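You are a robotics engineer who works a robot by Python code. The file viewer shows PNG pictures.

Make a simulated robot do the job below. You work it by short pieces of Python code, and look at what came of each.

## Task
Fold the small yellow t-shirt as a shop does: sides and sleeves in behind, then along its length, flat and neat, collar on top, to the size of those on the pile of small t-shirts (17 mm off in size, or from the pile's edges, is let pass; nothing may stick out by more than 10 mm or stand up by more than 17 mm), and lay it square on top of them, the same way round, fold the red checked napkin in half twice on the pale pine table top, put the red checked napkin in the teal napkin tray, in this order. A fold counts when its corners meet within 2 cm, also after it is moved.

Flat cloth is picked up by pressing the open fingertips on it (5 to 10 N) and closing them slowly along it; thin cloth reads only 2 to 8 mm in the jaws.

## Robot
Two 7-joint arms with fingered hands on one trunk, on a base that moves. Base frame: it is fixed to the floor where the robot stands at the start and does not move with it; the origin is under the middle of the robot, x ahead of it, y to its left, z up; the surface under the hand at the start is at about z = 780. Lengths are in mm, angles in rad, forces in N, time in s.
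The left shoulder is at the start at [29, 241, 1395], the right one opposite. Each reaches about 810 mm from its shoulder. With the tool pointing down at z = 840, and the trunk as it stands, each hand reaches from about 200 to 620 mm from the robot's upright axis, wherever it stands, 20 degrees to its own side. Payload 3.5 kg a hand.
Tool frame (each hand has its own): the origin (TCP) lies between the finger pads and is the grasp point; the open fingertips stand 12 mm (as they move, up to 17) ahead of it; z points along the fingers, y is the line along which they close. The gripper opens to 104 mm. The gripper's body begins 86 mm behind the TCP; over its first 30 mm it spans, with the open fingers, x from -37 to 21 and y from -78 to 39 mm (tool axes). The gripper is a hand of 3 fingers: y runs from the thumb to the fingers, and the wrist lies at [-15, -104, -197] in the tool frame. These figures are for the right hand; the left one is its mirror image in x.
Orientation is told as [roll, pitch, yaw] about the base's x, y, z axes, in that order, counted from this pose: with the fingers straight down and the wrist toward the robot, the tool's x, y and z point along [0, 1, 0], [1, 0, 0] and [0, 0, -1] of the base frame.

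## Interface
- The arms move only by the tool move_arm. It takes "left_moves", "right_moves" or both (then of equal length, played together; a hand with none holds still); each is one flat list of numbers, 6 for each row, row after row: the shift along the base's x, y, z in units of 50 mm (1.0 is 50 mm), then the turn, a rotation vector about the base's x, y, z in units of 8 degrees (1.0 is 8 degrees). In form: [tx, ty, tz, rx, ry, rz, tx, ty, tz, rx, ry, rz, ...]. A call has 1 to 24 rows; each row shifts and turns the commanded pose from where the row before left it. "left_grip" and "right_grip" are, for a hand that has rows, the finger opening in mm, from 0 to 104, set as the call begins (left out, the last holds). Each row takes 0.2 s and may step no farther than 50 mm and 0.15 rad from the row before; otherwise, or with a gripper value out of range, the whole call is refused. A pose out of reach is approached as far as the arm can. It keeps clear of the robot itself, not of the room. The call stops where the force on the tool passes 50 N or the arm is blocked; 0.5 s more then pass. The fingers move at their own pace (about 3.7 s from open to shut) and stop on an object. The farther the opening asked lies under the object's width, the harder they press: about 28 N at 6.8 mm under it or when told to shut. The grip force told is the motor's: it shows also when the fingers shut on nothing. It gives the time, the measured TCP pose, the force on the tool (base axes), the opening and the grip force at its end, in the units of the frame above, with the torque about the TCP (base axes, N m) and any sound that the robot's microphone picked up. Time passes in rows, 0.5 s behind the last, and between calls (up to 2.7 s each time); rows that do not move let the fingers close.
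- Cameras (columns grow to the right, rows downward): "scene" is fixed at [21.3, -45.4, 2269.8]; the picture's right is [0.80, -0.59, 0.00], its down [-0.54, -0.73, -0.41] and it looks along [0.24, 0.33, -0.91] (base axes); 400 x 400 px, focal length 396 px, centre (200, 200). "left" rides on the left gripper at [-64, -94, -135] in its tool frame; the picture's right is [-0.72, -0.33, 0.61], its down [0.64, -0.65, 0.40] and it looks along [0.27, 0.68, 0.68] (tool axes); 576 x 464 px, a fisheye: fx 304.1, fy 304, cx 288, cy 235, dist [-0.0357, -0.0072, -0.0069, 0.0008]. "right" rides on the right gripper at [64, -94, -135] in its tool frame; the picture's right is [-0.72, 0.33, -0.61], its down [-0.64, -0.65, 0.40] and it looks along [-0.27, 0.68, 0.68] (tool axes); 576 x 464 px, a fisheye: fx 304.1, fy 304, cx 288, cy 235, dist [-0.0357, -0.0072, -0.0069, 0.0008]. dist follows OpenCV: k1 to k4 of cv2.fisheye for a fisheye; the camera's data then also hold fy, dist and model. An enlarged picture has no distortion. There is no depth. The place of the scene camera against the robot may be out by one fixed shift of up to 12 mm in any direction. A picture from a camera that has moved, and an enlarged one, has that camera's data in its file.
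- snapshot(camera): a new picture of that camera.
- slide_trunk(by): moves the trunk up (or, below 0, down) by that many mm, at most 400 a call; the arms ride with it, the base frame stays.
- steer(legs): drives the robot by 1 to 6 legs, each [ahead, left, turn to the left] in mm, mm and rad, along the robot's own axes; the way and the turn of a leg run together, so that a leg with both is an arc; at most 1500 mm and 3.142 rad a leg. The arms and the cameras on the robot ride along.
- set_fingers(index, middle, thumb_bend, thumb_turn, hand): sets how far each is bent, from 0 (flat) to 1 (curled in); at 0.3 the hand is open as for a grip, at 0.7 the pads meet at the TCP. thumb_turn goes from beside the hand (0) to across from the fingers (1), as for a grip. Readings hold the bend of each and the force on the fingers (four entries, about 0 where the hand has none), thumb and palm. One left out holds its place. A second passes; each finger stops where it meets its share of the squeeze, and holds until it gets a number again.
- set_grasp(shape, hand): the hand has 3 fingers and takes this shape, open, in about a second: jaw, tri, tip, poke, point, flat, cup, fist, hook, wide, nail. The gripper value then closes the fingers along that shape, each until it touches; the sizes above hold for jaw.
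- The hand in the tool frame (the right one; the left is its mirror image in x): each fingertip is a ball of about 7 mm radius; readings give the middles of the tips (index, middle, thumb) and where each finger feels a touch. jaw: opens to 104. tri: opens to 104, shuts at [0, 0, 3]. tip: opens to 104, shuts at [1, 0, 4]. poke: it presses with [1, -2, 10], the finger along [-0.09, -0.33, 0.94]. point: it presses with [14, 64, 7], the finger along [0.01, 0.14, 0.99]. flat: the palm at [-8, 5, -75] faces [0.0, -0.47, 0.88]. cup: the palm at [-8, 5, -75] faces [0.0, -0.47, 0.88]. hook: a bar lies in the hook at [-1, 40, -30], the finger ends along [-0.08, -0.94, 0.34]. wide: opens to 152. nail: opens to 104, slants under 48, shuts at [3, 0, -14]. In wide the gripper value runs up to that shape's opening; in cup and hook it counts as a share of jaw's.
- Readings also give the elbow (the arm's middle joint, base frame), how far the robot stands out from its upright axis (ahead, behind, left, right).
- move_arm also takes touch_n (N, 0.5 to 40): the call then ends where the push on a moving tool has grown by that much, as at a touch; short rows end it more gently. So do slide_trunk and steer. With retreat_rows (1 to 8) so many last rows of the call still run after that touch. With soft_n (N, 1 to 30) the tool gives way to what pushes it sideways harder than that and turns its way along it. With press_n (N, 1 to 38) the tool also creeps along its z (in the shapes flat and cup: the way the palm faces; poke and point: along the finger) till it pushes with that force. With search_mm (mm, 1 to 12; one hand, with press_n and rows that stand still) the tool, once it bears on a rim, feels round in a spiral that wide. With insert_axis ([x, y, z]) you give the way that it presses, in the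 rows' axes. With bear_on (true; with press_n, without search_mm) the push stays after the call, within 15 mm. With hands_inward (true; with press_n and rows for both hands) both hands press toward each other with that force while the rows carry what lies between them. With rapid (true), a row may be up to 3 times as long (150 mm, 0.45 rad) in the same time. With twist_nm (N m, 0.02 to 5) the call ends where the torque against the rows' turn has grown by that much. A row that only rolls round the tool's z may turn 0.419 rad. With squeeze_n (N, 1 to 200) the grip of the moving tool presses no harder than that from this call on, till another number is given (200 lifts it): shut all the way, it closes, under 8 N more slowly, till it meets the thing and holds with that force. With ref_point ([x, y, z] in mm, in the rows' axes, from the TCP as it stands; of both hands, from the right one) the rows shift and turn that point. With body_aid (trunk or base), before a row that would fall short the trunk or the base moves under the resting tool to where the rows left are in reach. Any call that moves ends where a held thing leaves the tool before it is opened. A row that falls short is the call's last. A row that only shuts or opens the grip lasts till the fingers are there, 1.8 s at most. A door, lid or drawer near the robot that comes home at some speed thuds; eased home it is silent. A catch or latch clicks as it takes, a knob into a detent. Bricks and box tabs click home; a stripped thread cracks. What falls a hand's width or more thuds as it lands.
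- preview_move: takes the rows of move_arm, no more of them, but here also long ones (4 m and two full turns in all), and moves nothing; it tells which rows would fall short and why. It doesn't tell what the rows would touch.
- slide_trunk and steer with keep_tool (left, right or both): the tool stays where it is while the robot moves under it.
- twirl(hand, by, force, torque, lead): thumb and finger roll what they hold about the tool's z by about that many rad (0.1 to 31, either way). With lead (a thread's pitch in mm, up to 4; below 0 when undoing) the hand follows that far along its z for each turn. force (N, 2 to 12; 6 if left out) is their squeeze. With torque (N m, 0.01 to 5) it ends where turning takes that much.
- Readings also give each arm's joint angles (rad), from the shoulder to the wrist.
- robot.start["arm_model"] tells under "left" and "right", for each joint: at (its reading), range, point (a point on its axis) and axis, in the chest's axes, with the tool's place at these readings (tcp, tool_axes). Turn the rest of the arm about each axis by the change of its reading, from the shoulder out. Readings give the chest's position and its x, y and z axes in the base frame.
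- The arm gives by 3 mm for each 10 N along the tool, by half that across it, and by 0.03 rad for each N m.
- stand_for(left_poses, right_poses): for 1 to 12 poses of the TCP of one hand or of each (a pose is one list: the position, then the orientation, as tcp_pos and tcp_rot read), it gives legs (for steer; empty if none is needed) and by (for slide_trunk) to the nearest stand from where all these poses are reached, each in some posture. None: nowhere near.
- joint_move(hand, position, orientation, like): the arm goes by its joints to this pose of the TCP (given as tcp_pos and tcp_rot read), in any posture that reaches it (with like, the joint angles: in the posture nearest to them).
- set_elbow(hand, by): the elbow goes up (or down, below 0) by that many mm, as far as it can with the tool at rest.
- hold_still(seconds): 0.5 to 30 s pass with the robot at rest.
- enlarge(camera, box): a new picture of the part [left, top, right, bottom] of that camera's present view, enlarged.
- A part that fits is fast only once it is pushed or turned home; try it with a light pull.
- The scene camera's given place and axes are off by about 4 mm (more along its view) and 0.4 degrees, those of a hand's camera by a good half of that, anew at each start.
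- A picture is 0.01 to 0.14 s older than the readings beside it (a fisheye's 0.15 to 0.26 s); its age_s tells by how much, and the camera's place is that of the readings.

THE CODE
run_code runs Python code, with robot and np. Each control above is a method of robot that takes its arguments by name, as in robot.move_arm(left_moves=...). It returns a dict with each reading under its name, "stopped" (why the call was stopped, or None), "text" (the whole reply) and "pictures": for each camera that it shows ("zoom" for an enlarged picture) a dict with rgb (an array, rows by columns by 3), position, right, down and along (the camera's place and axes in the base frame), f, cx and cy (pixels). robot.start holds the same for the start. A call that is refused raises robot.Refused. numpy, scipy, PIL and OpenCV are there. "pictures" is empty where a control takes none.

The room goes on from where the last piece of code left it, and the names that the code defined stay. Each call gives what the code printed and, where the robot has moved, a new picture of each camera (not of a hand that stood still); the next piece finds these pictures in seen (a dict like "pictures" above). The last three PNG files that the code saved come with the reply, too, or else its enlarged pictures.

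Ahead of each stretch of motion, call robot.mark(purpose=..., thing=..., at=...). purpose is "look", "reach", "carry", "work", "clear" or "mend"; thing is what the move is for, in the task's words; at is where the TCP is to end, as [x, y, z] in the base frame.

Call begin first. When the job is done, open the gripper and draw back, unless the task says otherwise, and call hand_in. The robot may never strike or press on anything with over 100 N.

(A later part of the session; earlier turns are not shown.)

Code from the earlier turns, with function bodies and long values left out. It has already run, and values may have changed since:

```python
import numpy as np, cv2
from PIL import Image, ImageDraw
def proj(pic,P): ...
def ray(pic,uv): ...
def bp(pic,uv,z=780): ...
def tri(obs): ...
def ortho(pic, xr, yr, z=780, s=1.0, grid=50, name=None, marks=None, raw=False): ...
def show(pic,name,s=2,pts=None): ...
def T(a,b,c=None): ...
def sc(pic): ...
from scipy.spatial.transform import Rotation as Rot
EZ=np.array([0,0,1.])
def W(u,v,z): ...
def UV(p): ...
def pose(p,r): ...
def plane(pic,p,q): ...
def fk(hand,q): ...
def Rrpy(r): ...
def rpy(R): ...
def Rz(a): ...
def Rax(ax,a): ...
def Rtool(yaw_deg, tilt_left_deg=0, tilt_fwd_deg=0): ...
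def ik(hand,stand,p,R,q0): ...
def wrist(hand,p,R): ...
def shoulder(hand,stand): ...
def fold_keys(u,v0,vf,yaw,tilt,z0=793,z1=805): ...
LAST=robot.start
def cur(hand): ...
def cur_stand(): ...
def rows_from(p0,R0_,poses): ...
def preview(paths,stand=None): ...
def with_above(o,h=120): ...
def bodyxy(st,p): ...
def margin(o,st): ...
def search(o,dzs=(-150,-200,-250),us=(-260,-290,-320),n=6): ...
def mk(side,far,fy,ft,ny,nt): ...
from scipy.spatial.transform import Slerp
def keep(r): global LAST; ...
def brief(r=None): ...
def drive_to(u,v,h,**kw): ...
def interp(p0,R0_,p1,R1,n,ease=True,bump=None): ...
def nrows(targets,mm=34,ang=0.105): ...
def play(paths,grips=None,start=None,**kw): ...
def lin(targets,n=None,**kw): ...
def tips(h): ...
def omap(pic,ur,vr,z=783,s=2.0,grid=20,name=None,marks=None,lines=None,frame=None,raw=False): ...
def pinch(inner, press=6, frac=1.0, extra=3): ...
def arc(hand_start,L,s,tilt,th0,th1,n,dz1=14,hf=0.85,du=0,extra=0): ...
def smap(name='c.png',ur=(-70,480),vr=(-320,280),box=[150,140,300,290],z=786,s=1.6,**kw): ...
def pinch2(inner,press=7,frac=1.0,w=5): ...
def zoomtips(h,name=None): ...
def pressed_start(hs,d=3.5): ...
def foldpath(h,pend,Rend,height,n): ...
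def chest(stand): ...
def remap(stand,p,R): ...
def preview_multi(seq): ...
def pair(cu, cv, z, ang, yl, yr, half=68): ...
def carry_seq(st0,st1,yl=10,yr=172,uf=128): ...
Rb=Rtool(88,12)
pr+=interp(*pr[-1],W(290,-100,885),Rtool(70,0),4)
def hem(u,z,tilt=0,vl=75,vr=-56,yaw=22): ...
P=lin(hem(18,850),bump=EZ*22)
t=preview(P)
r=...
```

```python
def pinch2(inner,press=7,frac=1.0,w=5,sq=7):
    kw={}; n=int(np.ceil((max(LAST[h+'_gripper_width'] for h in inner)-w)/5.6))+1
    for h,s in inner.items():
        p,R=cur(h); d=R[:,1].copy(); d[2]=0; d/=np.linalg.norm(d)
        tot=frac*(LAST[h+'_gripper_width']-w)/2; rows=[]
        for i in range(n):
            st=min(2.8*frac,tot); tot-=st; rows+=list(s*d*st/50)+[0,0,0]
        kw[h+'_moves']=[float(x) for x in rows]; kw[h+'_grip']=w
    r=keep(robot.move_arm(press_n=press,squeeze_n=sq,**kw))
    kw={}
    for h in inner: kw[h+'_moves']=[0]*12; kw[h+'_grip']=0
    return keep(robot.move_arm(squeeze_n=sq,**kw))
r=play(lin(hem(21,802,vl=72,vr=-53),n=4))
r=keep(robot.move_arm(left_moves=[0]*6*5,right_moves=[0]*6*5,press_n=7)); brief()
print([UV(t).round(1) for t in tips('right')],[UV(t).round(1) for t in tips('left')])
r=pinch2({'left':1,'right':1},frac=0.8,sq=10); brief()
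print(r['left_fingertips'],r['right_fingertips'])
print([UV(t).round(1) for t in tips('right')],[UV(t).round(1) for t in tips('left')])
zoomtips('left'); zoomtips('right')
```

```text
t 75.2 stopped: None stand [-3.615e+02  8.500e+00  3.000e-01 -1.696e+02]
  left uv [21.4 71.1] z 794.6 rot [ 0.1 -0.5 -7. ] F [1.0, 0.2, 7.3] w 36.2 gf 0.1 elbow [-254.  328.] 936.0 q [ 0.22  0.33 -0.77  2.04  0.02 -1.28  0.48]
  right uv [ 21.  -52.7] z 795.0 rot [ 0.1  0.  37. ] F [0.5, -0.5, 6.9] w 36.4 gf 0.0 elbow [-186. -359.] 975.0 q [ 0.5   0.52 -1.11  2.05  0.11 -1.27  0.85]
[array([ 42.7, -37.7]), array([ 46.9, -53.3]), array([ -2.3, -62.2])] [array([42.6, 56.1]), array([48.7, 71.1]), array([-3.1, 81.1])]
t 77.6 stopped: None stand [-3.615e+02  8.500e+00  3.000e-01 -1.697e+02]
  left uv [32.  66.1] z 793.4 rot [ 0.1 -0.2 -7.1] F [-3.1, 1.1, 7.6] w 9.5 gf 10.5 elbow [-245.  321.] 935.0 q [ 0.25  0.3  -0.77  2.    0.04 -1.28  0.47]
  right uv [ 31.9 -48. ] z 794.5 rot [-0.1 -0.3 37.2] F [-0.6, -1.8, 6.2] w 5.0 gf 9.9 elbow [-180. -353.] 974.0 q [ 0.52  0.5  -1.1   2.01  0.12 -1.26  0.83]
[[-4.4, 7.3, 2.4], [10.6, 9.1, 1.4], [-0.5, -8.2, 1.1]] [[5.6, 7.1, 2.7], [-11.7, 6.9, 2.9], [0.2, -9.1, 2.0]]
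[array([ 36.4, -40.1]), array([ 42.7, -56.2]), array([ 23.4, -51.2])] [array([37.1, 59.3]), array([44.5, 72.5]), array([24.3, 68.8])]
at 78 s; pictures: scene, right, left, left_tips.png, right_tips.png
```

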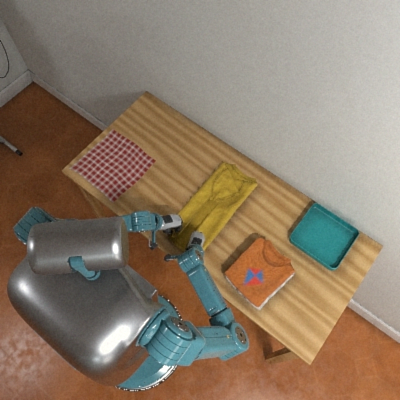

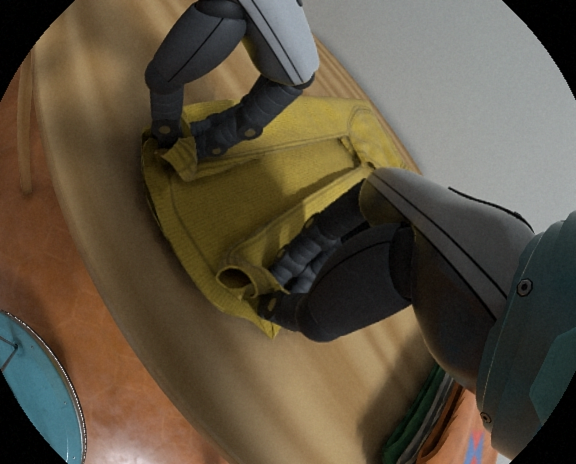

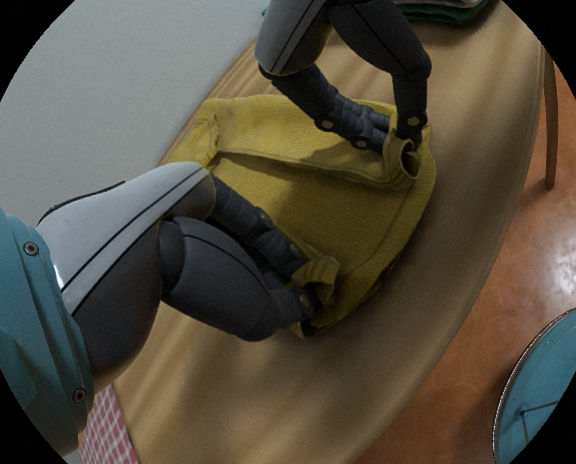

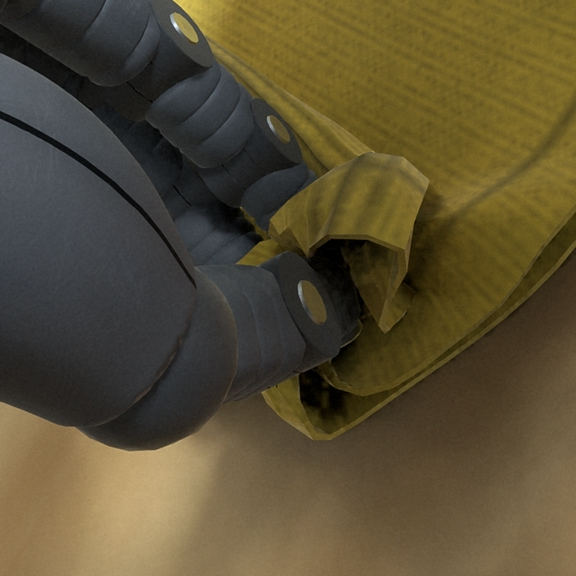

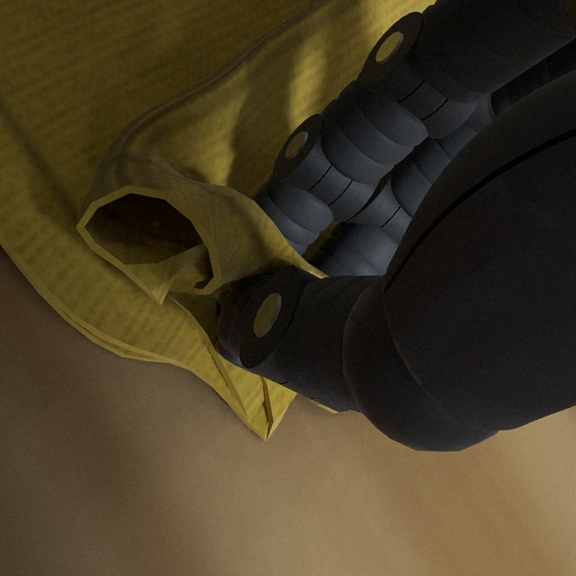

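```python
robot.mark(purpose='work',thing='small yellow t-shirt',at=[float(x) for x in W(275,70,815)])
r=play(lin(hem(15,825,6,vl=70,vr=-52),n=5),start=pressed_start(['left','right'])); brief()
show(robot.enlarge(camera='left',box=[230,60,480,400])['pictures']['zoom'],'a.png',s=2)
show(robot.enlarge(camera='right',box=[96,60,346,400])['pictures']['zoom'],'b.png',s=2)
```

```text
t 79.2 stopped: None stand [-3.615e+02  8.500e+00  3.000e-01 -1.697e+02]
  left uv [15.3 70.4] z 825.4 rot [-1.9  5.8 -6.9] F [0.0, 0.2, -0.5] w 9.2 gf 10.6 elbow [-231.  318.] 938.0 q [ 0.29  0.29 -0.73  2.1   0.15 -1.51  0.46]
  right uv [ 15.5 -52.6] z 826.0 rot [ 2.3  5.8 37.3] F [1.2, 0.0, -1.1] w 4.4 gf 9.9 elbow [-169. -356.] 982.0 q [ 0.56  0.51 -1.05  2.1   0.3  -1.43  0.81]
at 79 s; pictures: scene, right, left, a.png, b.png
```

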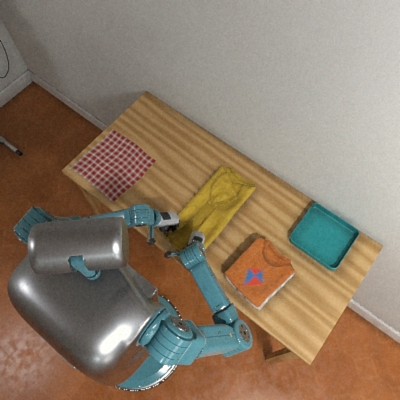

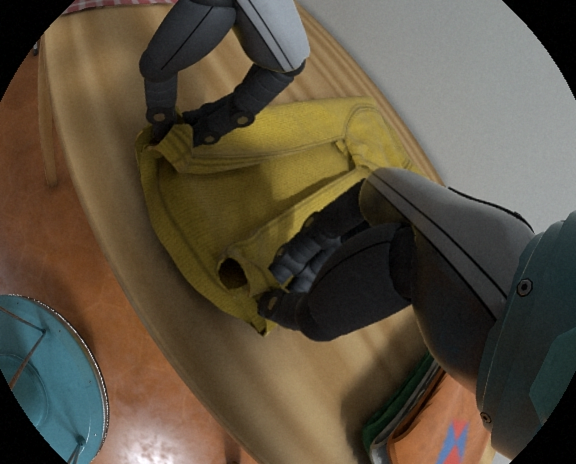

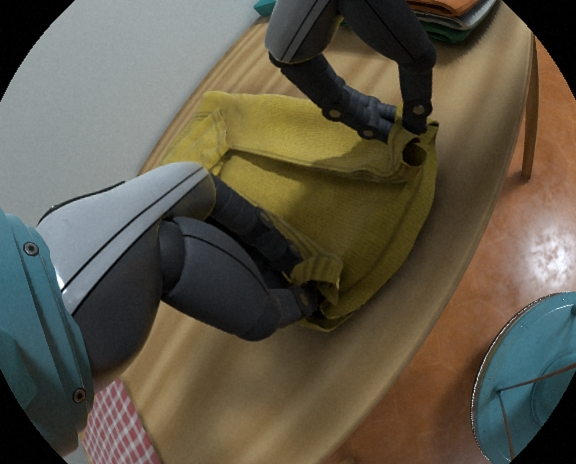

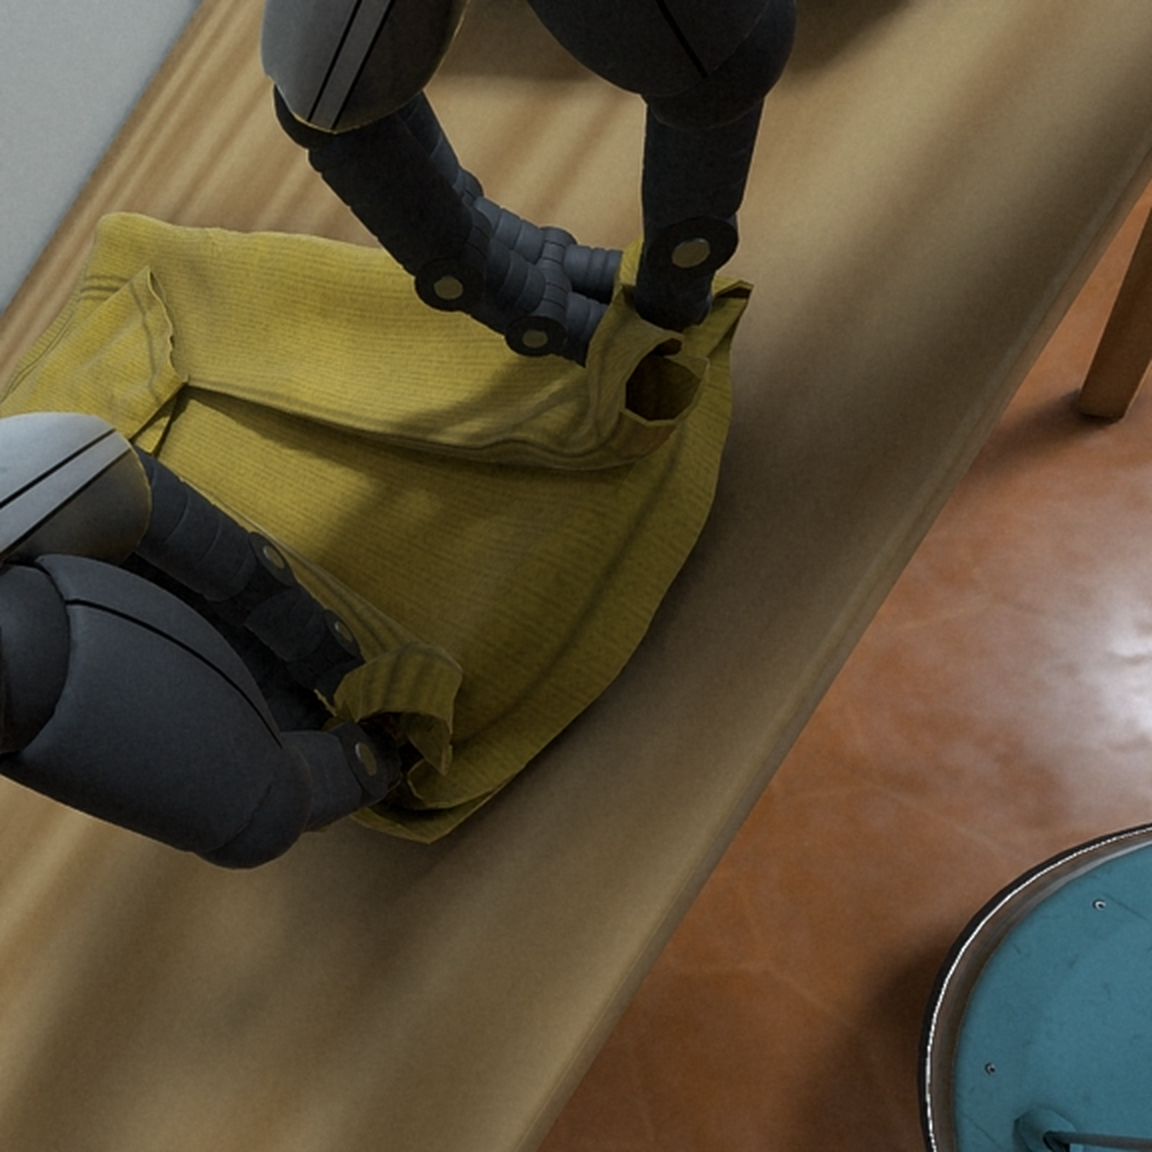

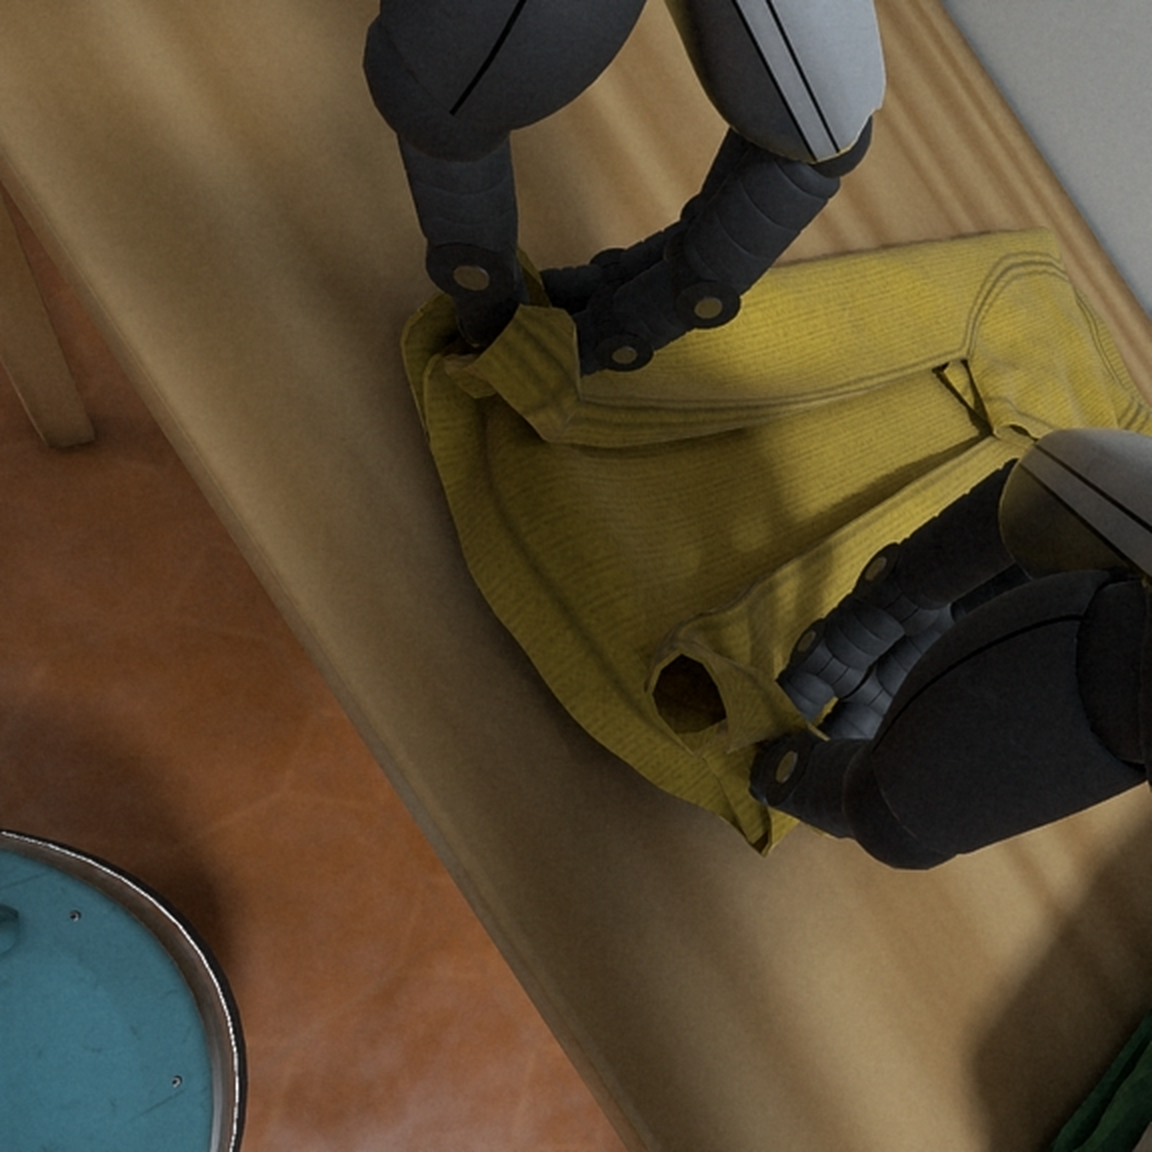

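```python
def hem2(u,z,tilt,sp=0): return hem(u,z,tilt,vl=70+sp,vr=-52-sp)
def spline(keys,n,first=None):
    # smooth path through key poses (dicts hand->(p,R)), from the present pose
    from scipy.interpolate import PchipInterpolator
    out={}
    hs=list(keys[0]); pts={h:[(first or {}).get(h,cur(h))]+[k[h] for k in keys] for h in hs}
    seg=np.max([[np.linalg.norm(b[0]-a[0])+250*Rot.from_matrix(b[1]@a[1].T).magnitude() for a,b in zip(pts[h][:-1],pts[h][1:])] for h in hs],axis=0)+1e-3
    s=np.r_[0,np.cumsum(seg)]; t=np.arange(1,n+1)/n; t=(0.65*t+0.35*(0.5-0.5*np.cos(np.pi*t)))*s[-1]; t[-1]=s[-1]
    for h in hs:
        Pp=PchipInterpolator(s,np.array([x[0] for x in pts[h]]))(t); Rr=Slerp(s,Rot.from_matrix([x[1] for x in pts[h]]))(t).as_matrix()
        out[h]=list(zip(Pp,Rr))
    return out
P=spline([hem2(-40,845,14,4),hem2(-75,862,22,4),hem2(-55,905,26,4),hem2(20,955,28,4)],18)
t=preview(P); print(t)
if 'every row' in t:
    r=play(P); brief()
    smap(ur=(-120,400),vr=(-160,200),s=2)
```

```text
every row is in reach
t 83.4 stopped: None stand [-3.615e+02  8.500e+00  3.000e-01 -1.708e+02]
  left uv [19.9 74.3] z 954.8 rot [-11.8  25.7  -9.6] F [-0.3, -0.6, 0.0] w 5.0 gf 10.2 elbow [-83. 348.] 1040.0 q [ 0.93  0.4  -0.85  2.    0.99 -1.85  0.85]
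  right uv [ 20.5 -56.3] z 954.8 rot [11.3 25.6 39.7] F [1.3, 0.6, -0.9] w 4.3 gf 9.8 elbow [ -70. -348.] 1067.0 q [ 1.03  0.48 -0.99  2.01  1.07 -1.74  0.92]
at 84 s; pictures: scene, right, left, c.png
```

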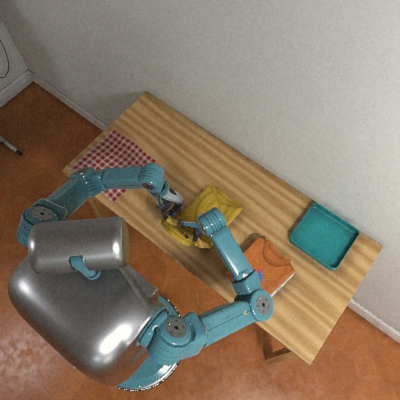

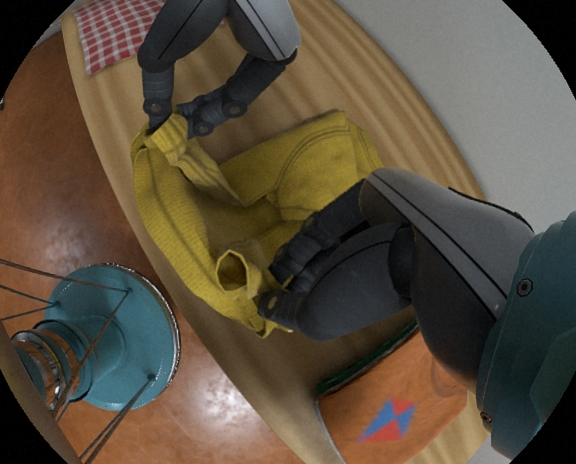

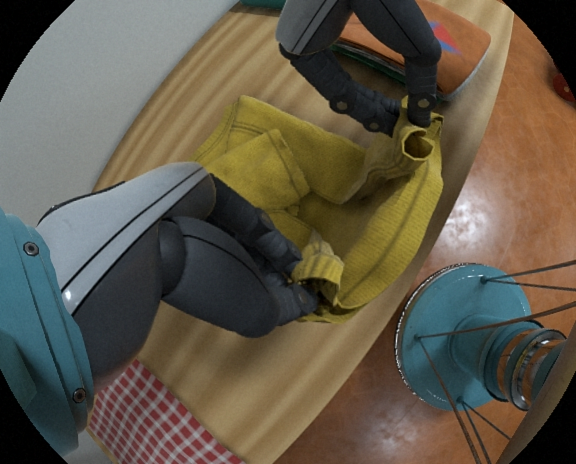

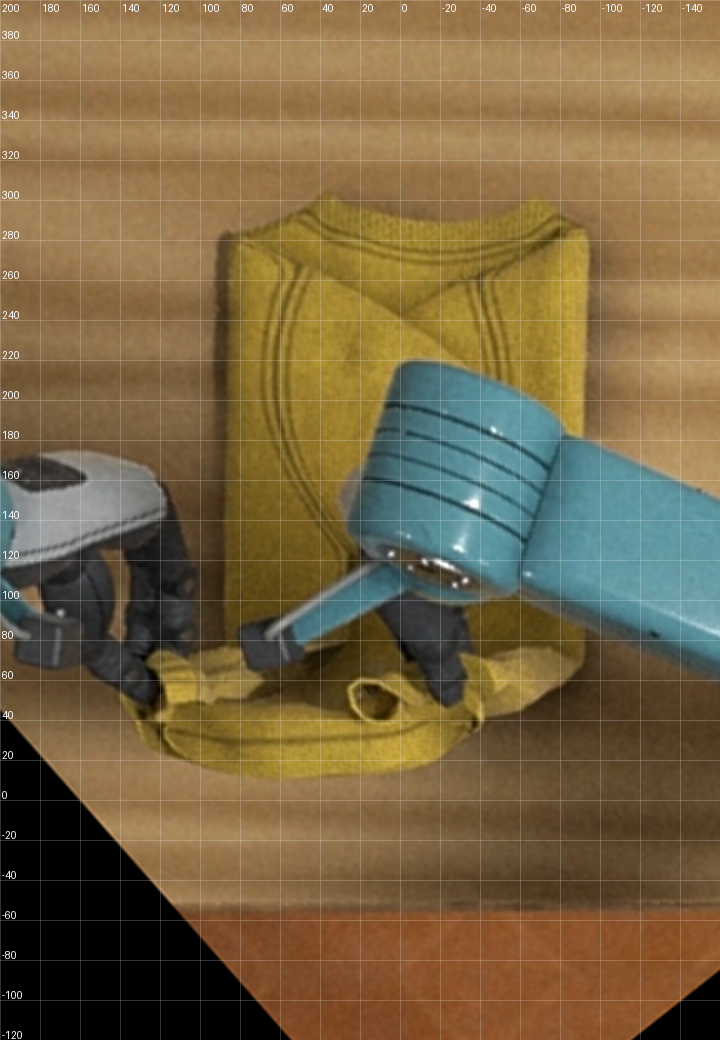

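```python
zl=robot.enlarge(camera='left',box=[170,70,400,260])['pictures']['zoom']; zr_=robot.enlarge(camera='right',box=[200,80,420,260])['pictures']['zoom']
omap(zl,(30,330),(-130,130),z=788,s=3,grid=10,name='a.png')
omap(zr_,(30,330),(-130,130),z=788,s=3,grid=10,name='b.png')
```

```text
at 84 s; pictures: a.png, b.png
```

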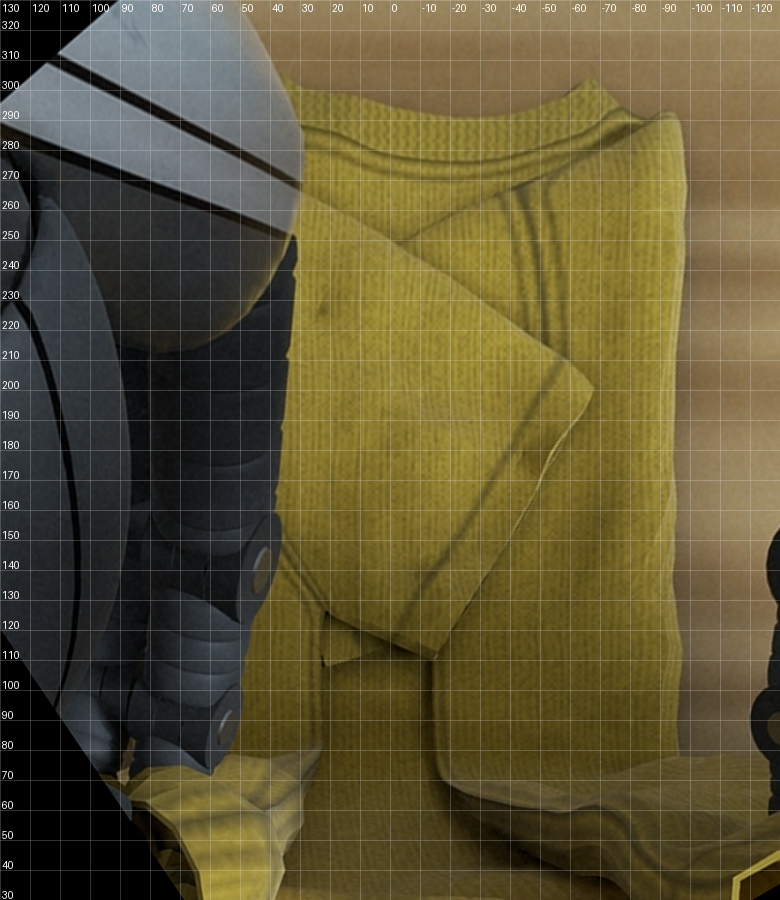

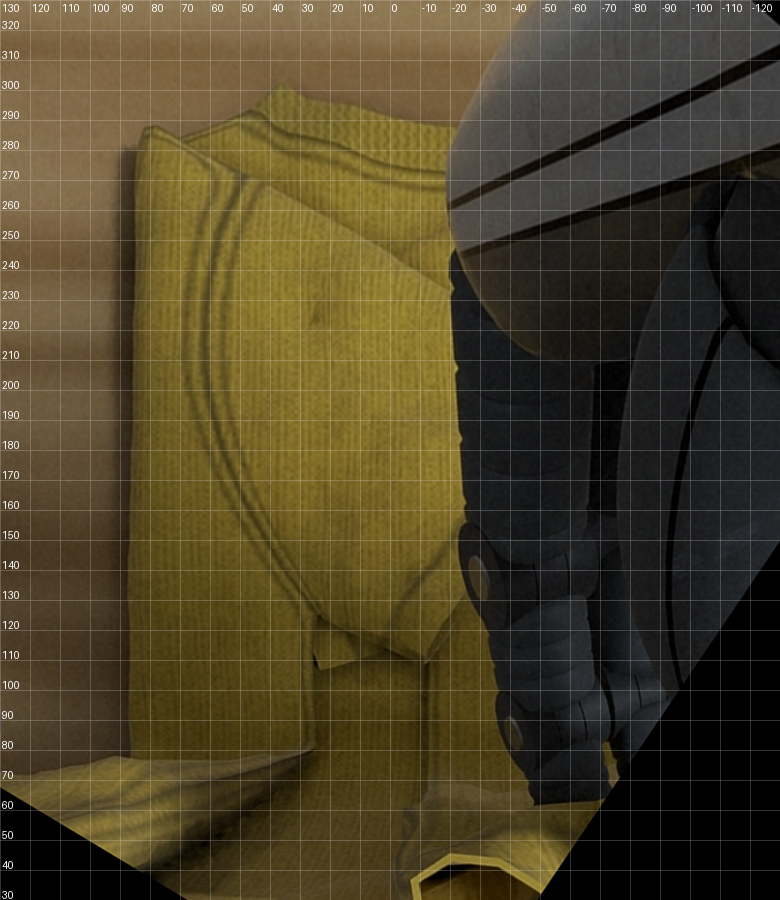

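```python
r=drive_to(-296,-2,0); brief()
def hem3(u,z,tilt,half=61,c=-5.5,yaw=22): return hem(u,z,tilt,vl=c+half,vr=c-half,yaw=yaw)
P=spline([hem3(150,905,32,63),hem3(195,855,36,61),hem3(213,827,38,60)],11)
t=preview({h:P[h]+[hem3(240,827,38)[h],hem3(290,820,0)[h]] for h in P}); print(t)
if 'every row' in t and not r['stopped']:
    r=play(P); brief()
    smap(ur=(-20,360),vr=(-160,160),s=2.4,z=790)
    omap(robot.snapshot(camera='left')['pictures']['left'],(30,330),(-130,130),z=795,s=3,grid=10,name='a.png')
    omap(robot.snapshot(camera='right')['pictures']['right'],(30,330),(-130,130),z=795,s=3,grid=10,name='b.png')
```

```text
t 85.0 stopped: None stand [-298.4   -2.7    0.  -170.7]
  left uv [86.8 61.4] z 955.2 rot [-11.5  25.8  -9.8] F [-0.2, -0.6, 0.7] w 5.0 gf 9.7 elbow [-14. 335.] 1040.0 q [ 0.93  0.39 -0.86  2.    0.99 -1.86  0.85]
  right uv [ 86.2 -68.4] z 955.1 rot [11.2 25.6 39.4] F [2.5, 0.5, -0.3] w 4.3 gf 10.7 elbow [  -5. -361.] 1067.0 q [ 1.03  0.48 -0.99  2.01  1.07 -1.75  0.93]
every row is in reach
t 87.7 stopped: None stand [-298.1   -2.7    0.  -170.5]
  left uv [213.5  53.8] z 827.0 rot [-16.4  34.9 -12.3] F [0.1, -0.7, 1.1] w 5.0 gf 10.6 elbow [ 23. 247.] 1066.0 q [ 1.08  0.11 -0.96  0.88  1.01 -1.46  0.28]
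  right uv [213.8 -64.6] z 827.1 rot [16.6 34.8 42.5] F [3.0, 0.4, -0.4] w 4.2 gf 10.2 elbow [  25. -261.] 1071.0 q [ 1.11  0.14 -1.03  0.9   1.09 -1.43  0.29]
at 88 s; pictures: scene, right, left, c.png, a.png, b.png
```

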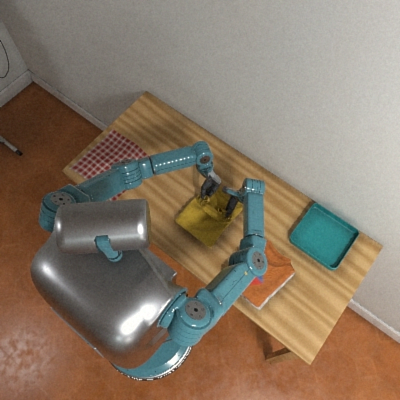

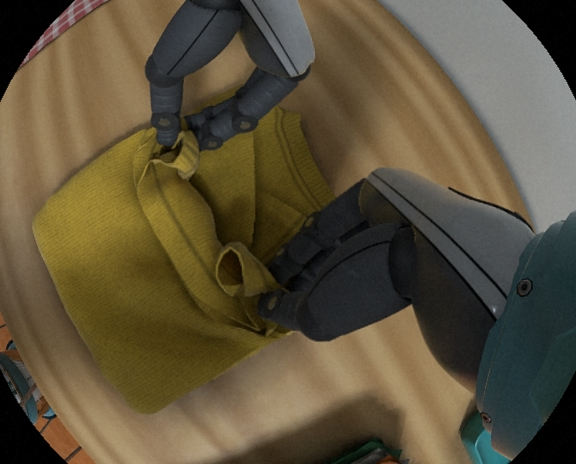

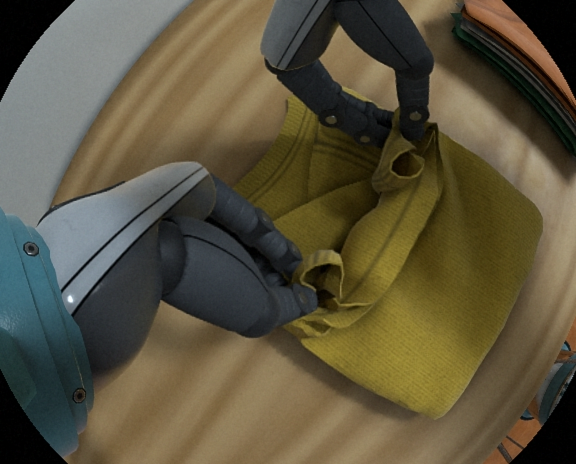

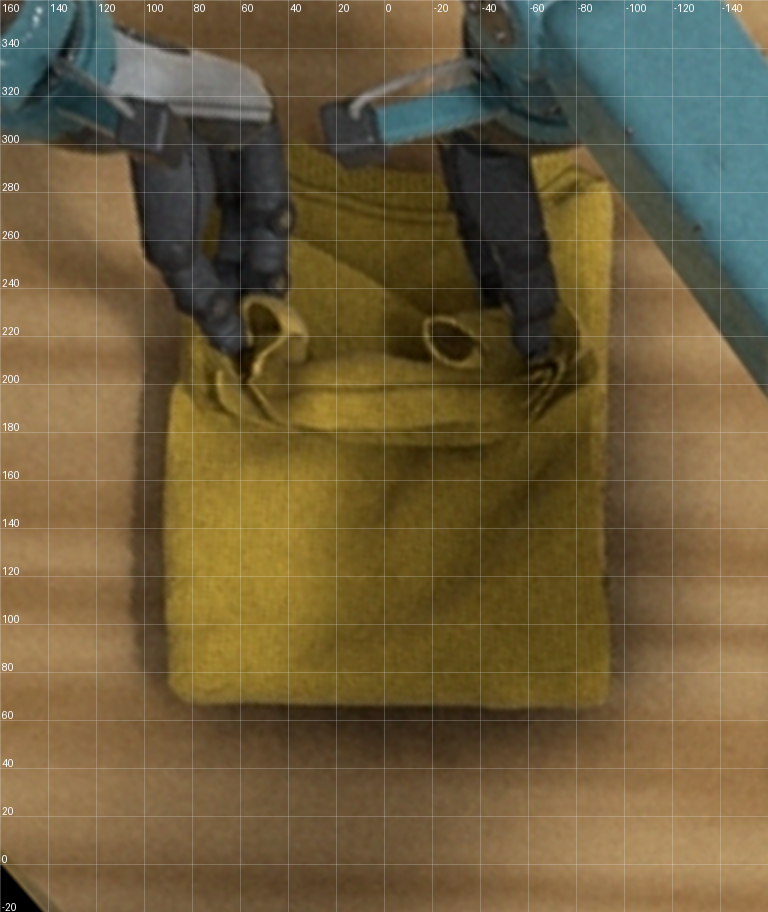

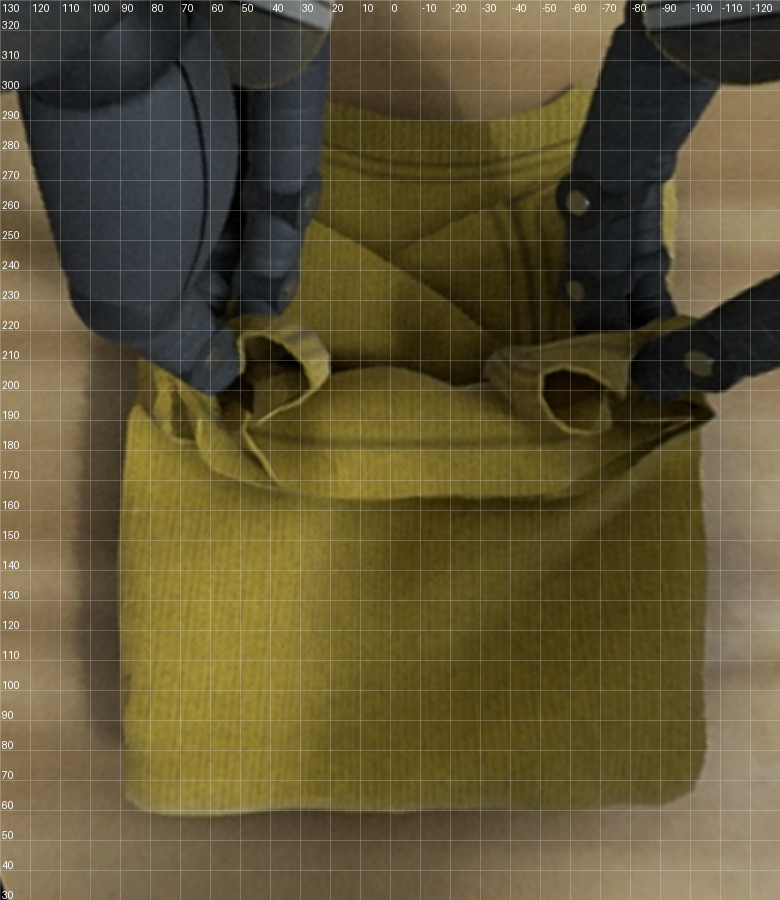

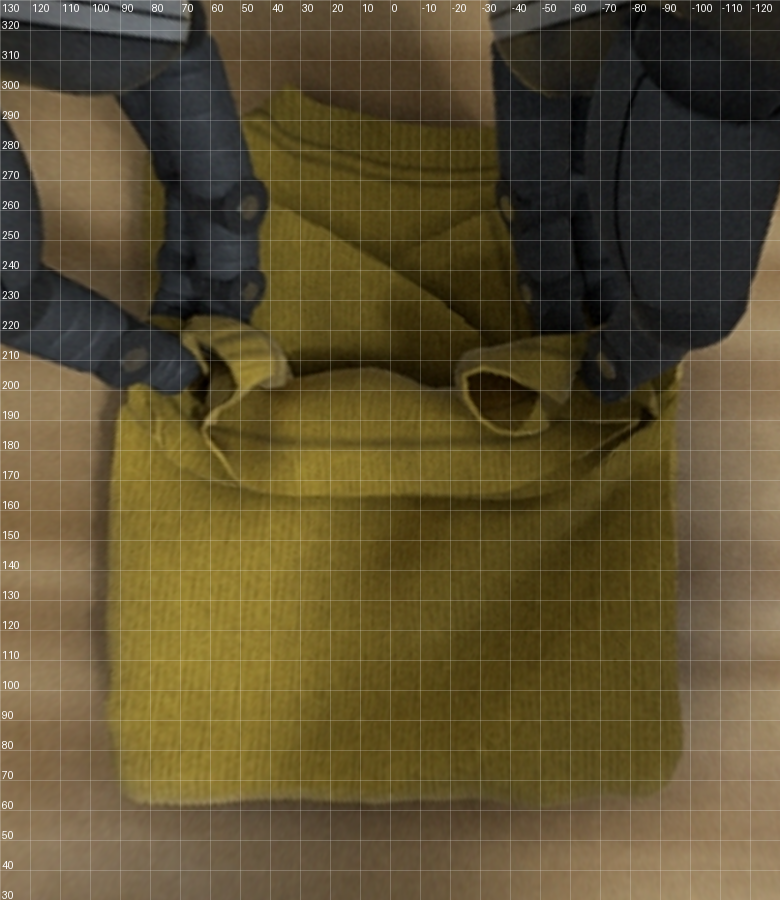

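```python
r=play(lin(hem3(231,826,38,61,c=-4.5),n=3))
P=spline([hem3(254,823,16,61,c=-4.5),hem3(275,820,3,62,c=-4.5),hem3(300,816,0,64,c=-4.5)],11)
for h in P:
    P[h]=[cur(h)]+P[h]
    P[h]+=interp(*P[h][-1],*hem3(290,885,0,85,c=-4.5,yaw=25)[h],4)
t=preview(P); print(t)
if 'every row' in t:
    r=play(P,grips={'left':20,'right':20}); brief()
    smap(ur=(-20,360),vr=(-160,160),s=2.4,z=800)
    omap(robot.snapshot(camera='left')['pictures']['left'],(30,330),(-130,130),z=800,s=3,grid=10,name='a.png')
    omap(robot.snapshot(camera='right')['pictures']['right'],(30,330),(-130,130),z=800,s=3,grid=10,name='b.png')
```

```text
every row is in reach
t 93.3 stopped: None stand [-298.1   -2.6    0.  -170.1]
  left uv [290.3  80. ] z 884.5 rot [ 0.   0.  -9.7] F [-0.2, 0.0, -1.0] w 20.2 gf 0.0 elbow [ -1. 329.] 1054.0 q [ 1.    0.38 -1.    1.46  0.65 -1.14  0.44]
  right uv [290.4 -88.8] z 884.9 rot [ 0.3 -0.2 39.8] F [0.6, -0.1, -0.6] w 19.4 gf 0.1 elbow [   2. -343.] 1065.0 q [ 1.05  0.42 -1.07  1.46  0.69 -1.1   0.48]
at 93 s; pictures: scene, right, left, c.png, a.png, b.png
```

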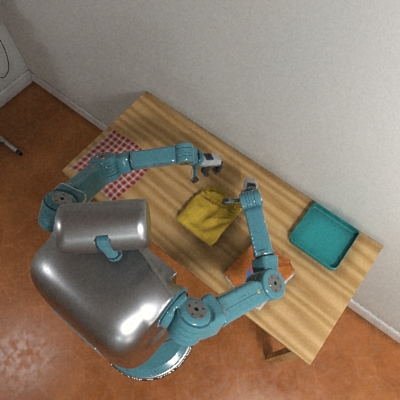

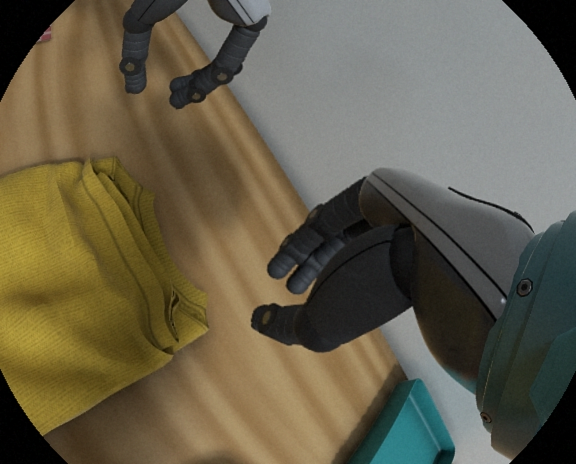

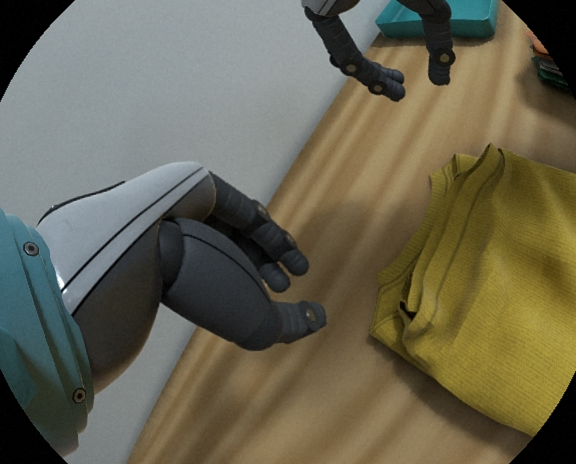

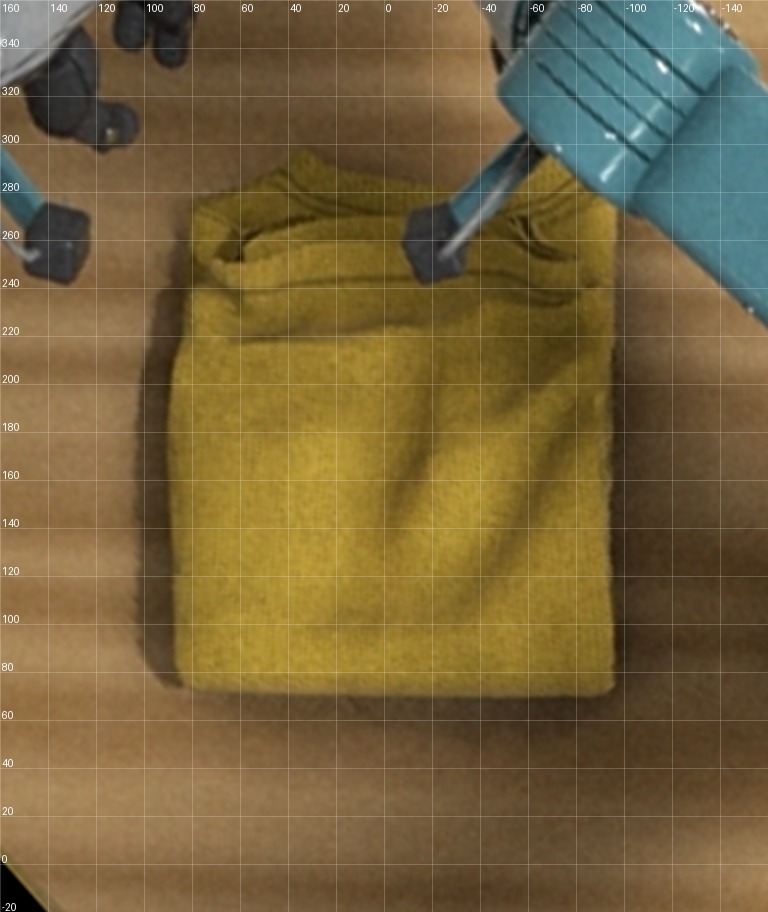

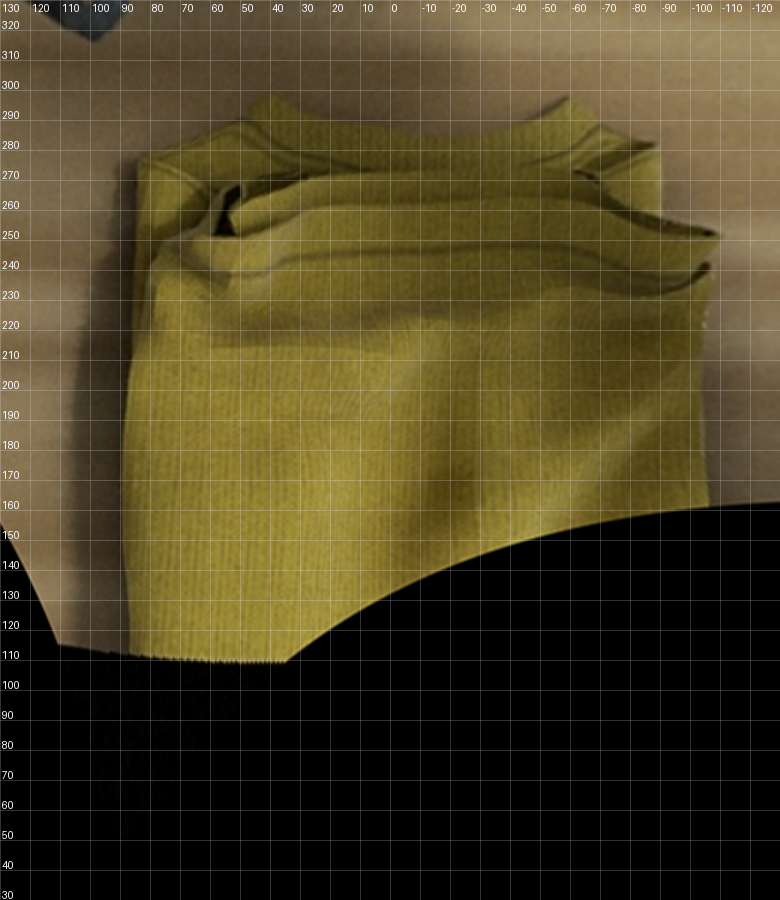

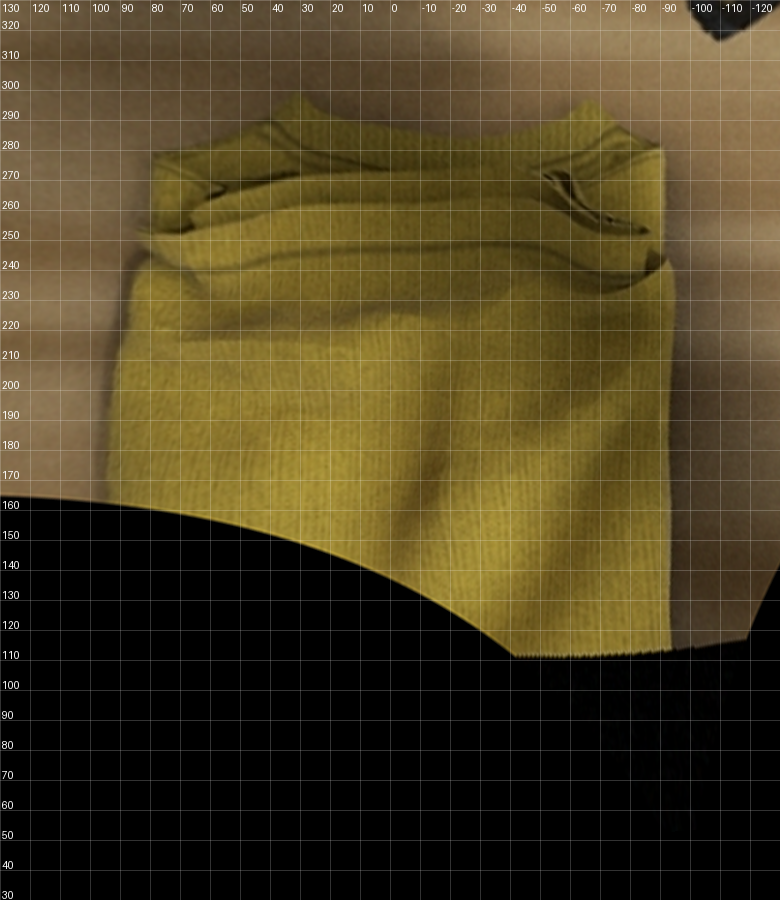

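```python
from scipy.ndimage import gaussian_filter
def stereo(pa,pb,ur,vr,zs,s=2.0,win=7,frame=None):
    best=None; sc_=[]
    for z in zs:
        ims=[]
        for p in (pa,pb):
            im=omap(p,ur,vr,z=z,s=s,raw=True,frame=frame).astype(np.float32).mean(2)
            im=np.log(im+4); im=gaussian_filter(im,0.5*s)-gaussian_filter(im,4*s); ims.append(im)
        a_,b_=ims; g=lambda x:gaussian_filter(x,win*s*0.6)
        sc_.append(g(a_*b_)/np.sqrt(g(a_*a_)*g(b_*b_)+1e-9))
    sc_=np.array(sc_); sm=gaussian_filter(sc_,(0.6,1.5*s,1.5*s))
    return np.array(zs)[sm.argmax(0)],sm.max(0)
def hshow(Z,C,ur,vr,s,name,lo,hi,thr=0.3,step=15):
    im=cv2.applyColorMap((np.clip((Z-lo)/(hi-lo),0,1)*255).astype(np.uint8),cv2.COLORMAP_TURBO)[...,::-1].copy(); im[C<thr]//=4
    k=2; I=Image.fromarray(im).resize((im.shape[1]*k,im.shape[0]*k)); D=ImageDraw.Draw(I)
    for u in np.arange(ur[0]+10,ur[1],step):
        D.text((0,(ur[1]-u)*s*k),str(int(u)),fill=(255,255,255))
        for v in np.arange(vr[0]+10,vr[1]-8,step):
            i=int((ur[1]-u)*s); j=int((vr[1]-v)*s)
            if C[i,j]>=thr: D.text((j*k-8,i*k-5),str(int(Z[i,j]-780)),fill=(0,0,0))
    for v in np.arange(vr[0]+10,vr[1]-8,step): D.text(((vr[1]-v)*s*k-8,0),str(int(v)),fill=(255,255,255))
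    I.save(name)
zl=robot.enlarge(camera='left',box=[350,120,576,440])['pictures']['zoom']; zr_=robot.enlarge(camera='right',box=[0,130,226,440])['pictures']['zoom']
ur=(110,320); vr=(-115,105)
Z,C=stereo(zl,zr_,ur,vr,np.arange(778,840,1.0)); hshow(Z,C,ur,vr,2,'c.png',780,830)
show(robot.enlarge(camera='left',box=[360,130,540,380])['pictures']['zoom'],'a.png',s=2); show(robot.enlarge(camera='right',box=[40,140,220,380])['pictures']['zoom'],'b.png',s=2)
```

```text
at 93 s; pictures: c.png, a.png, b.png
```

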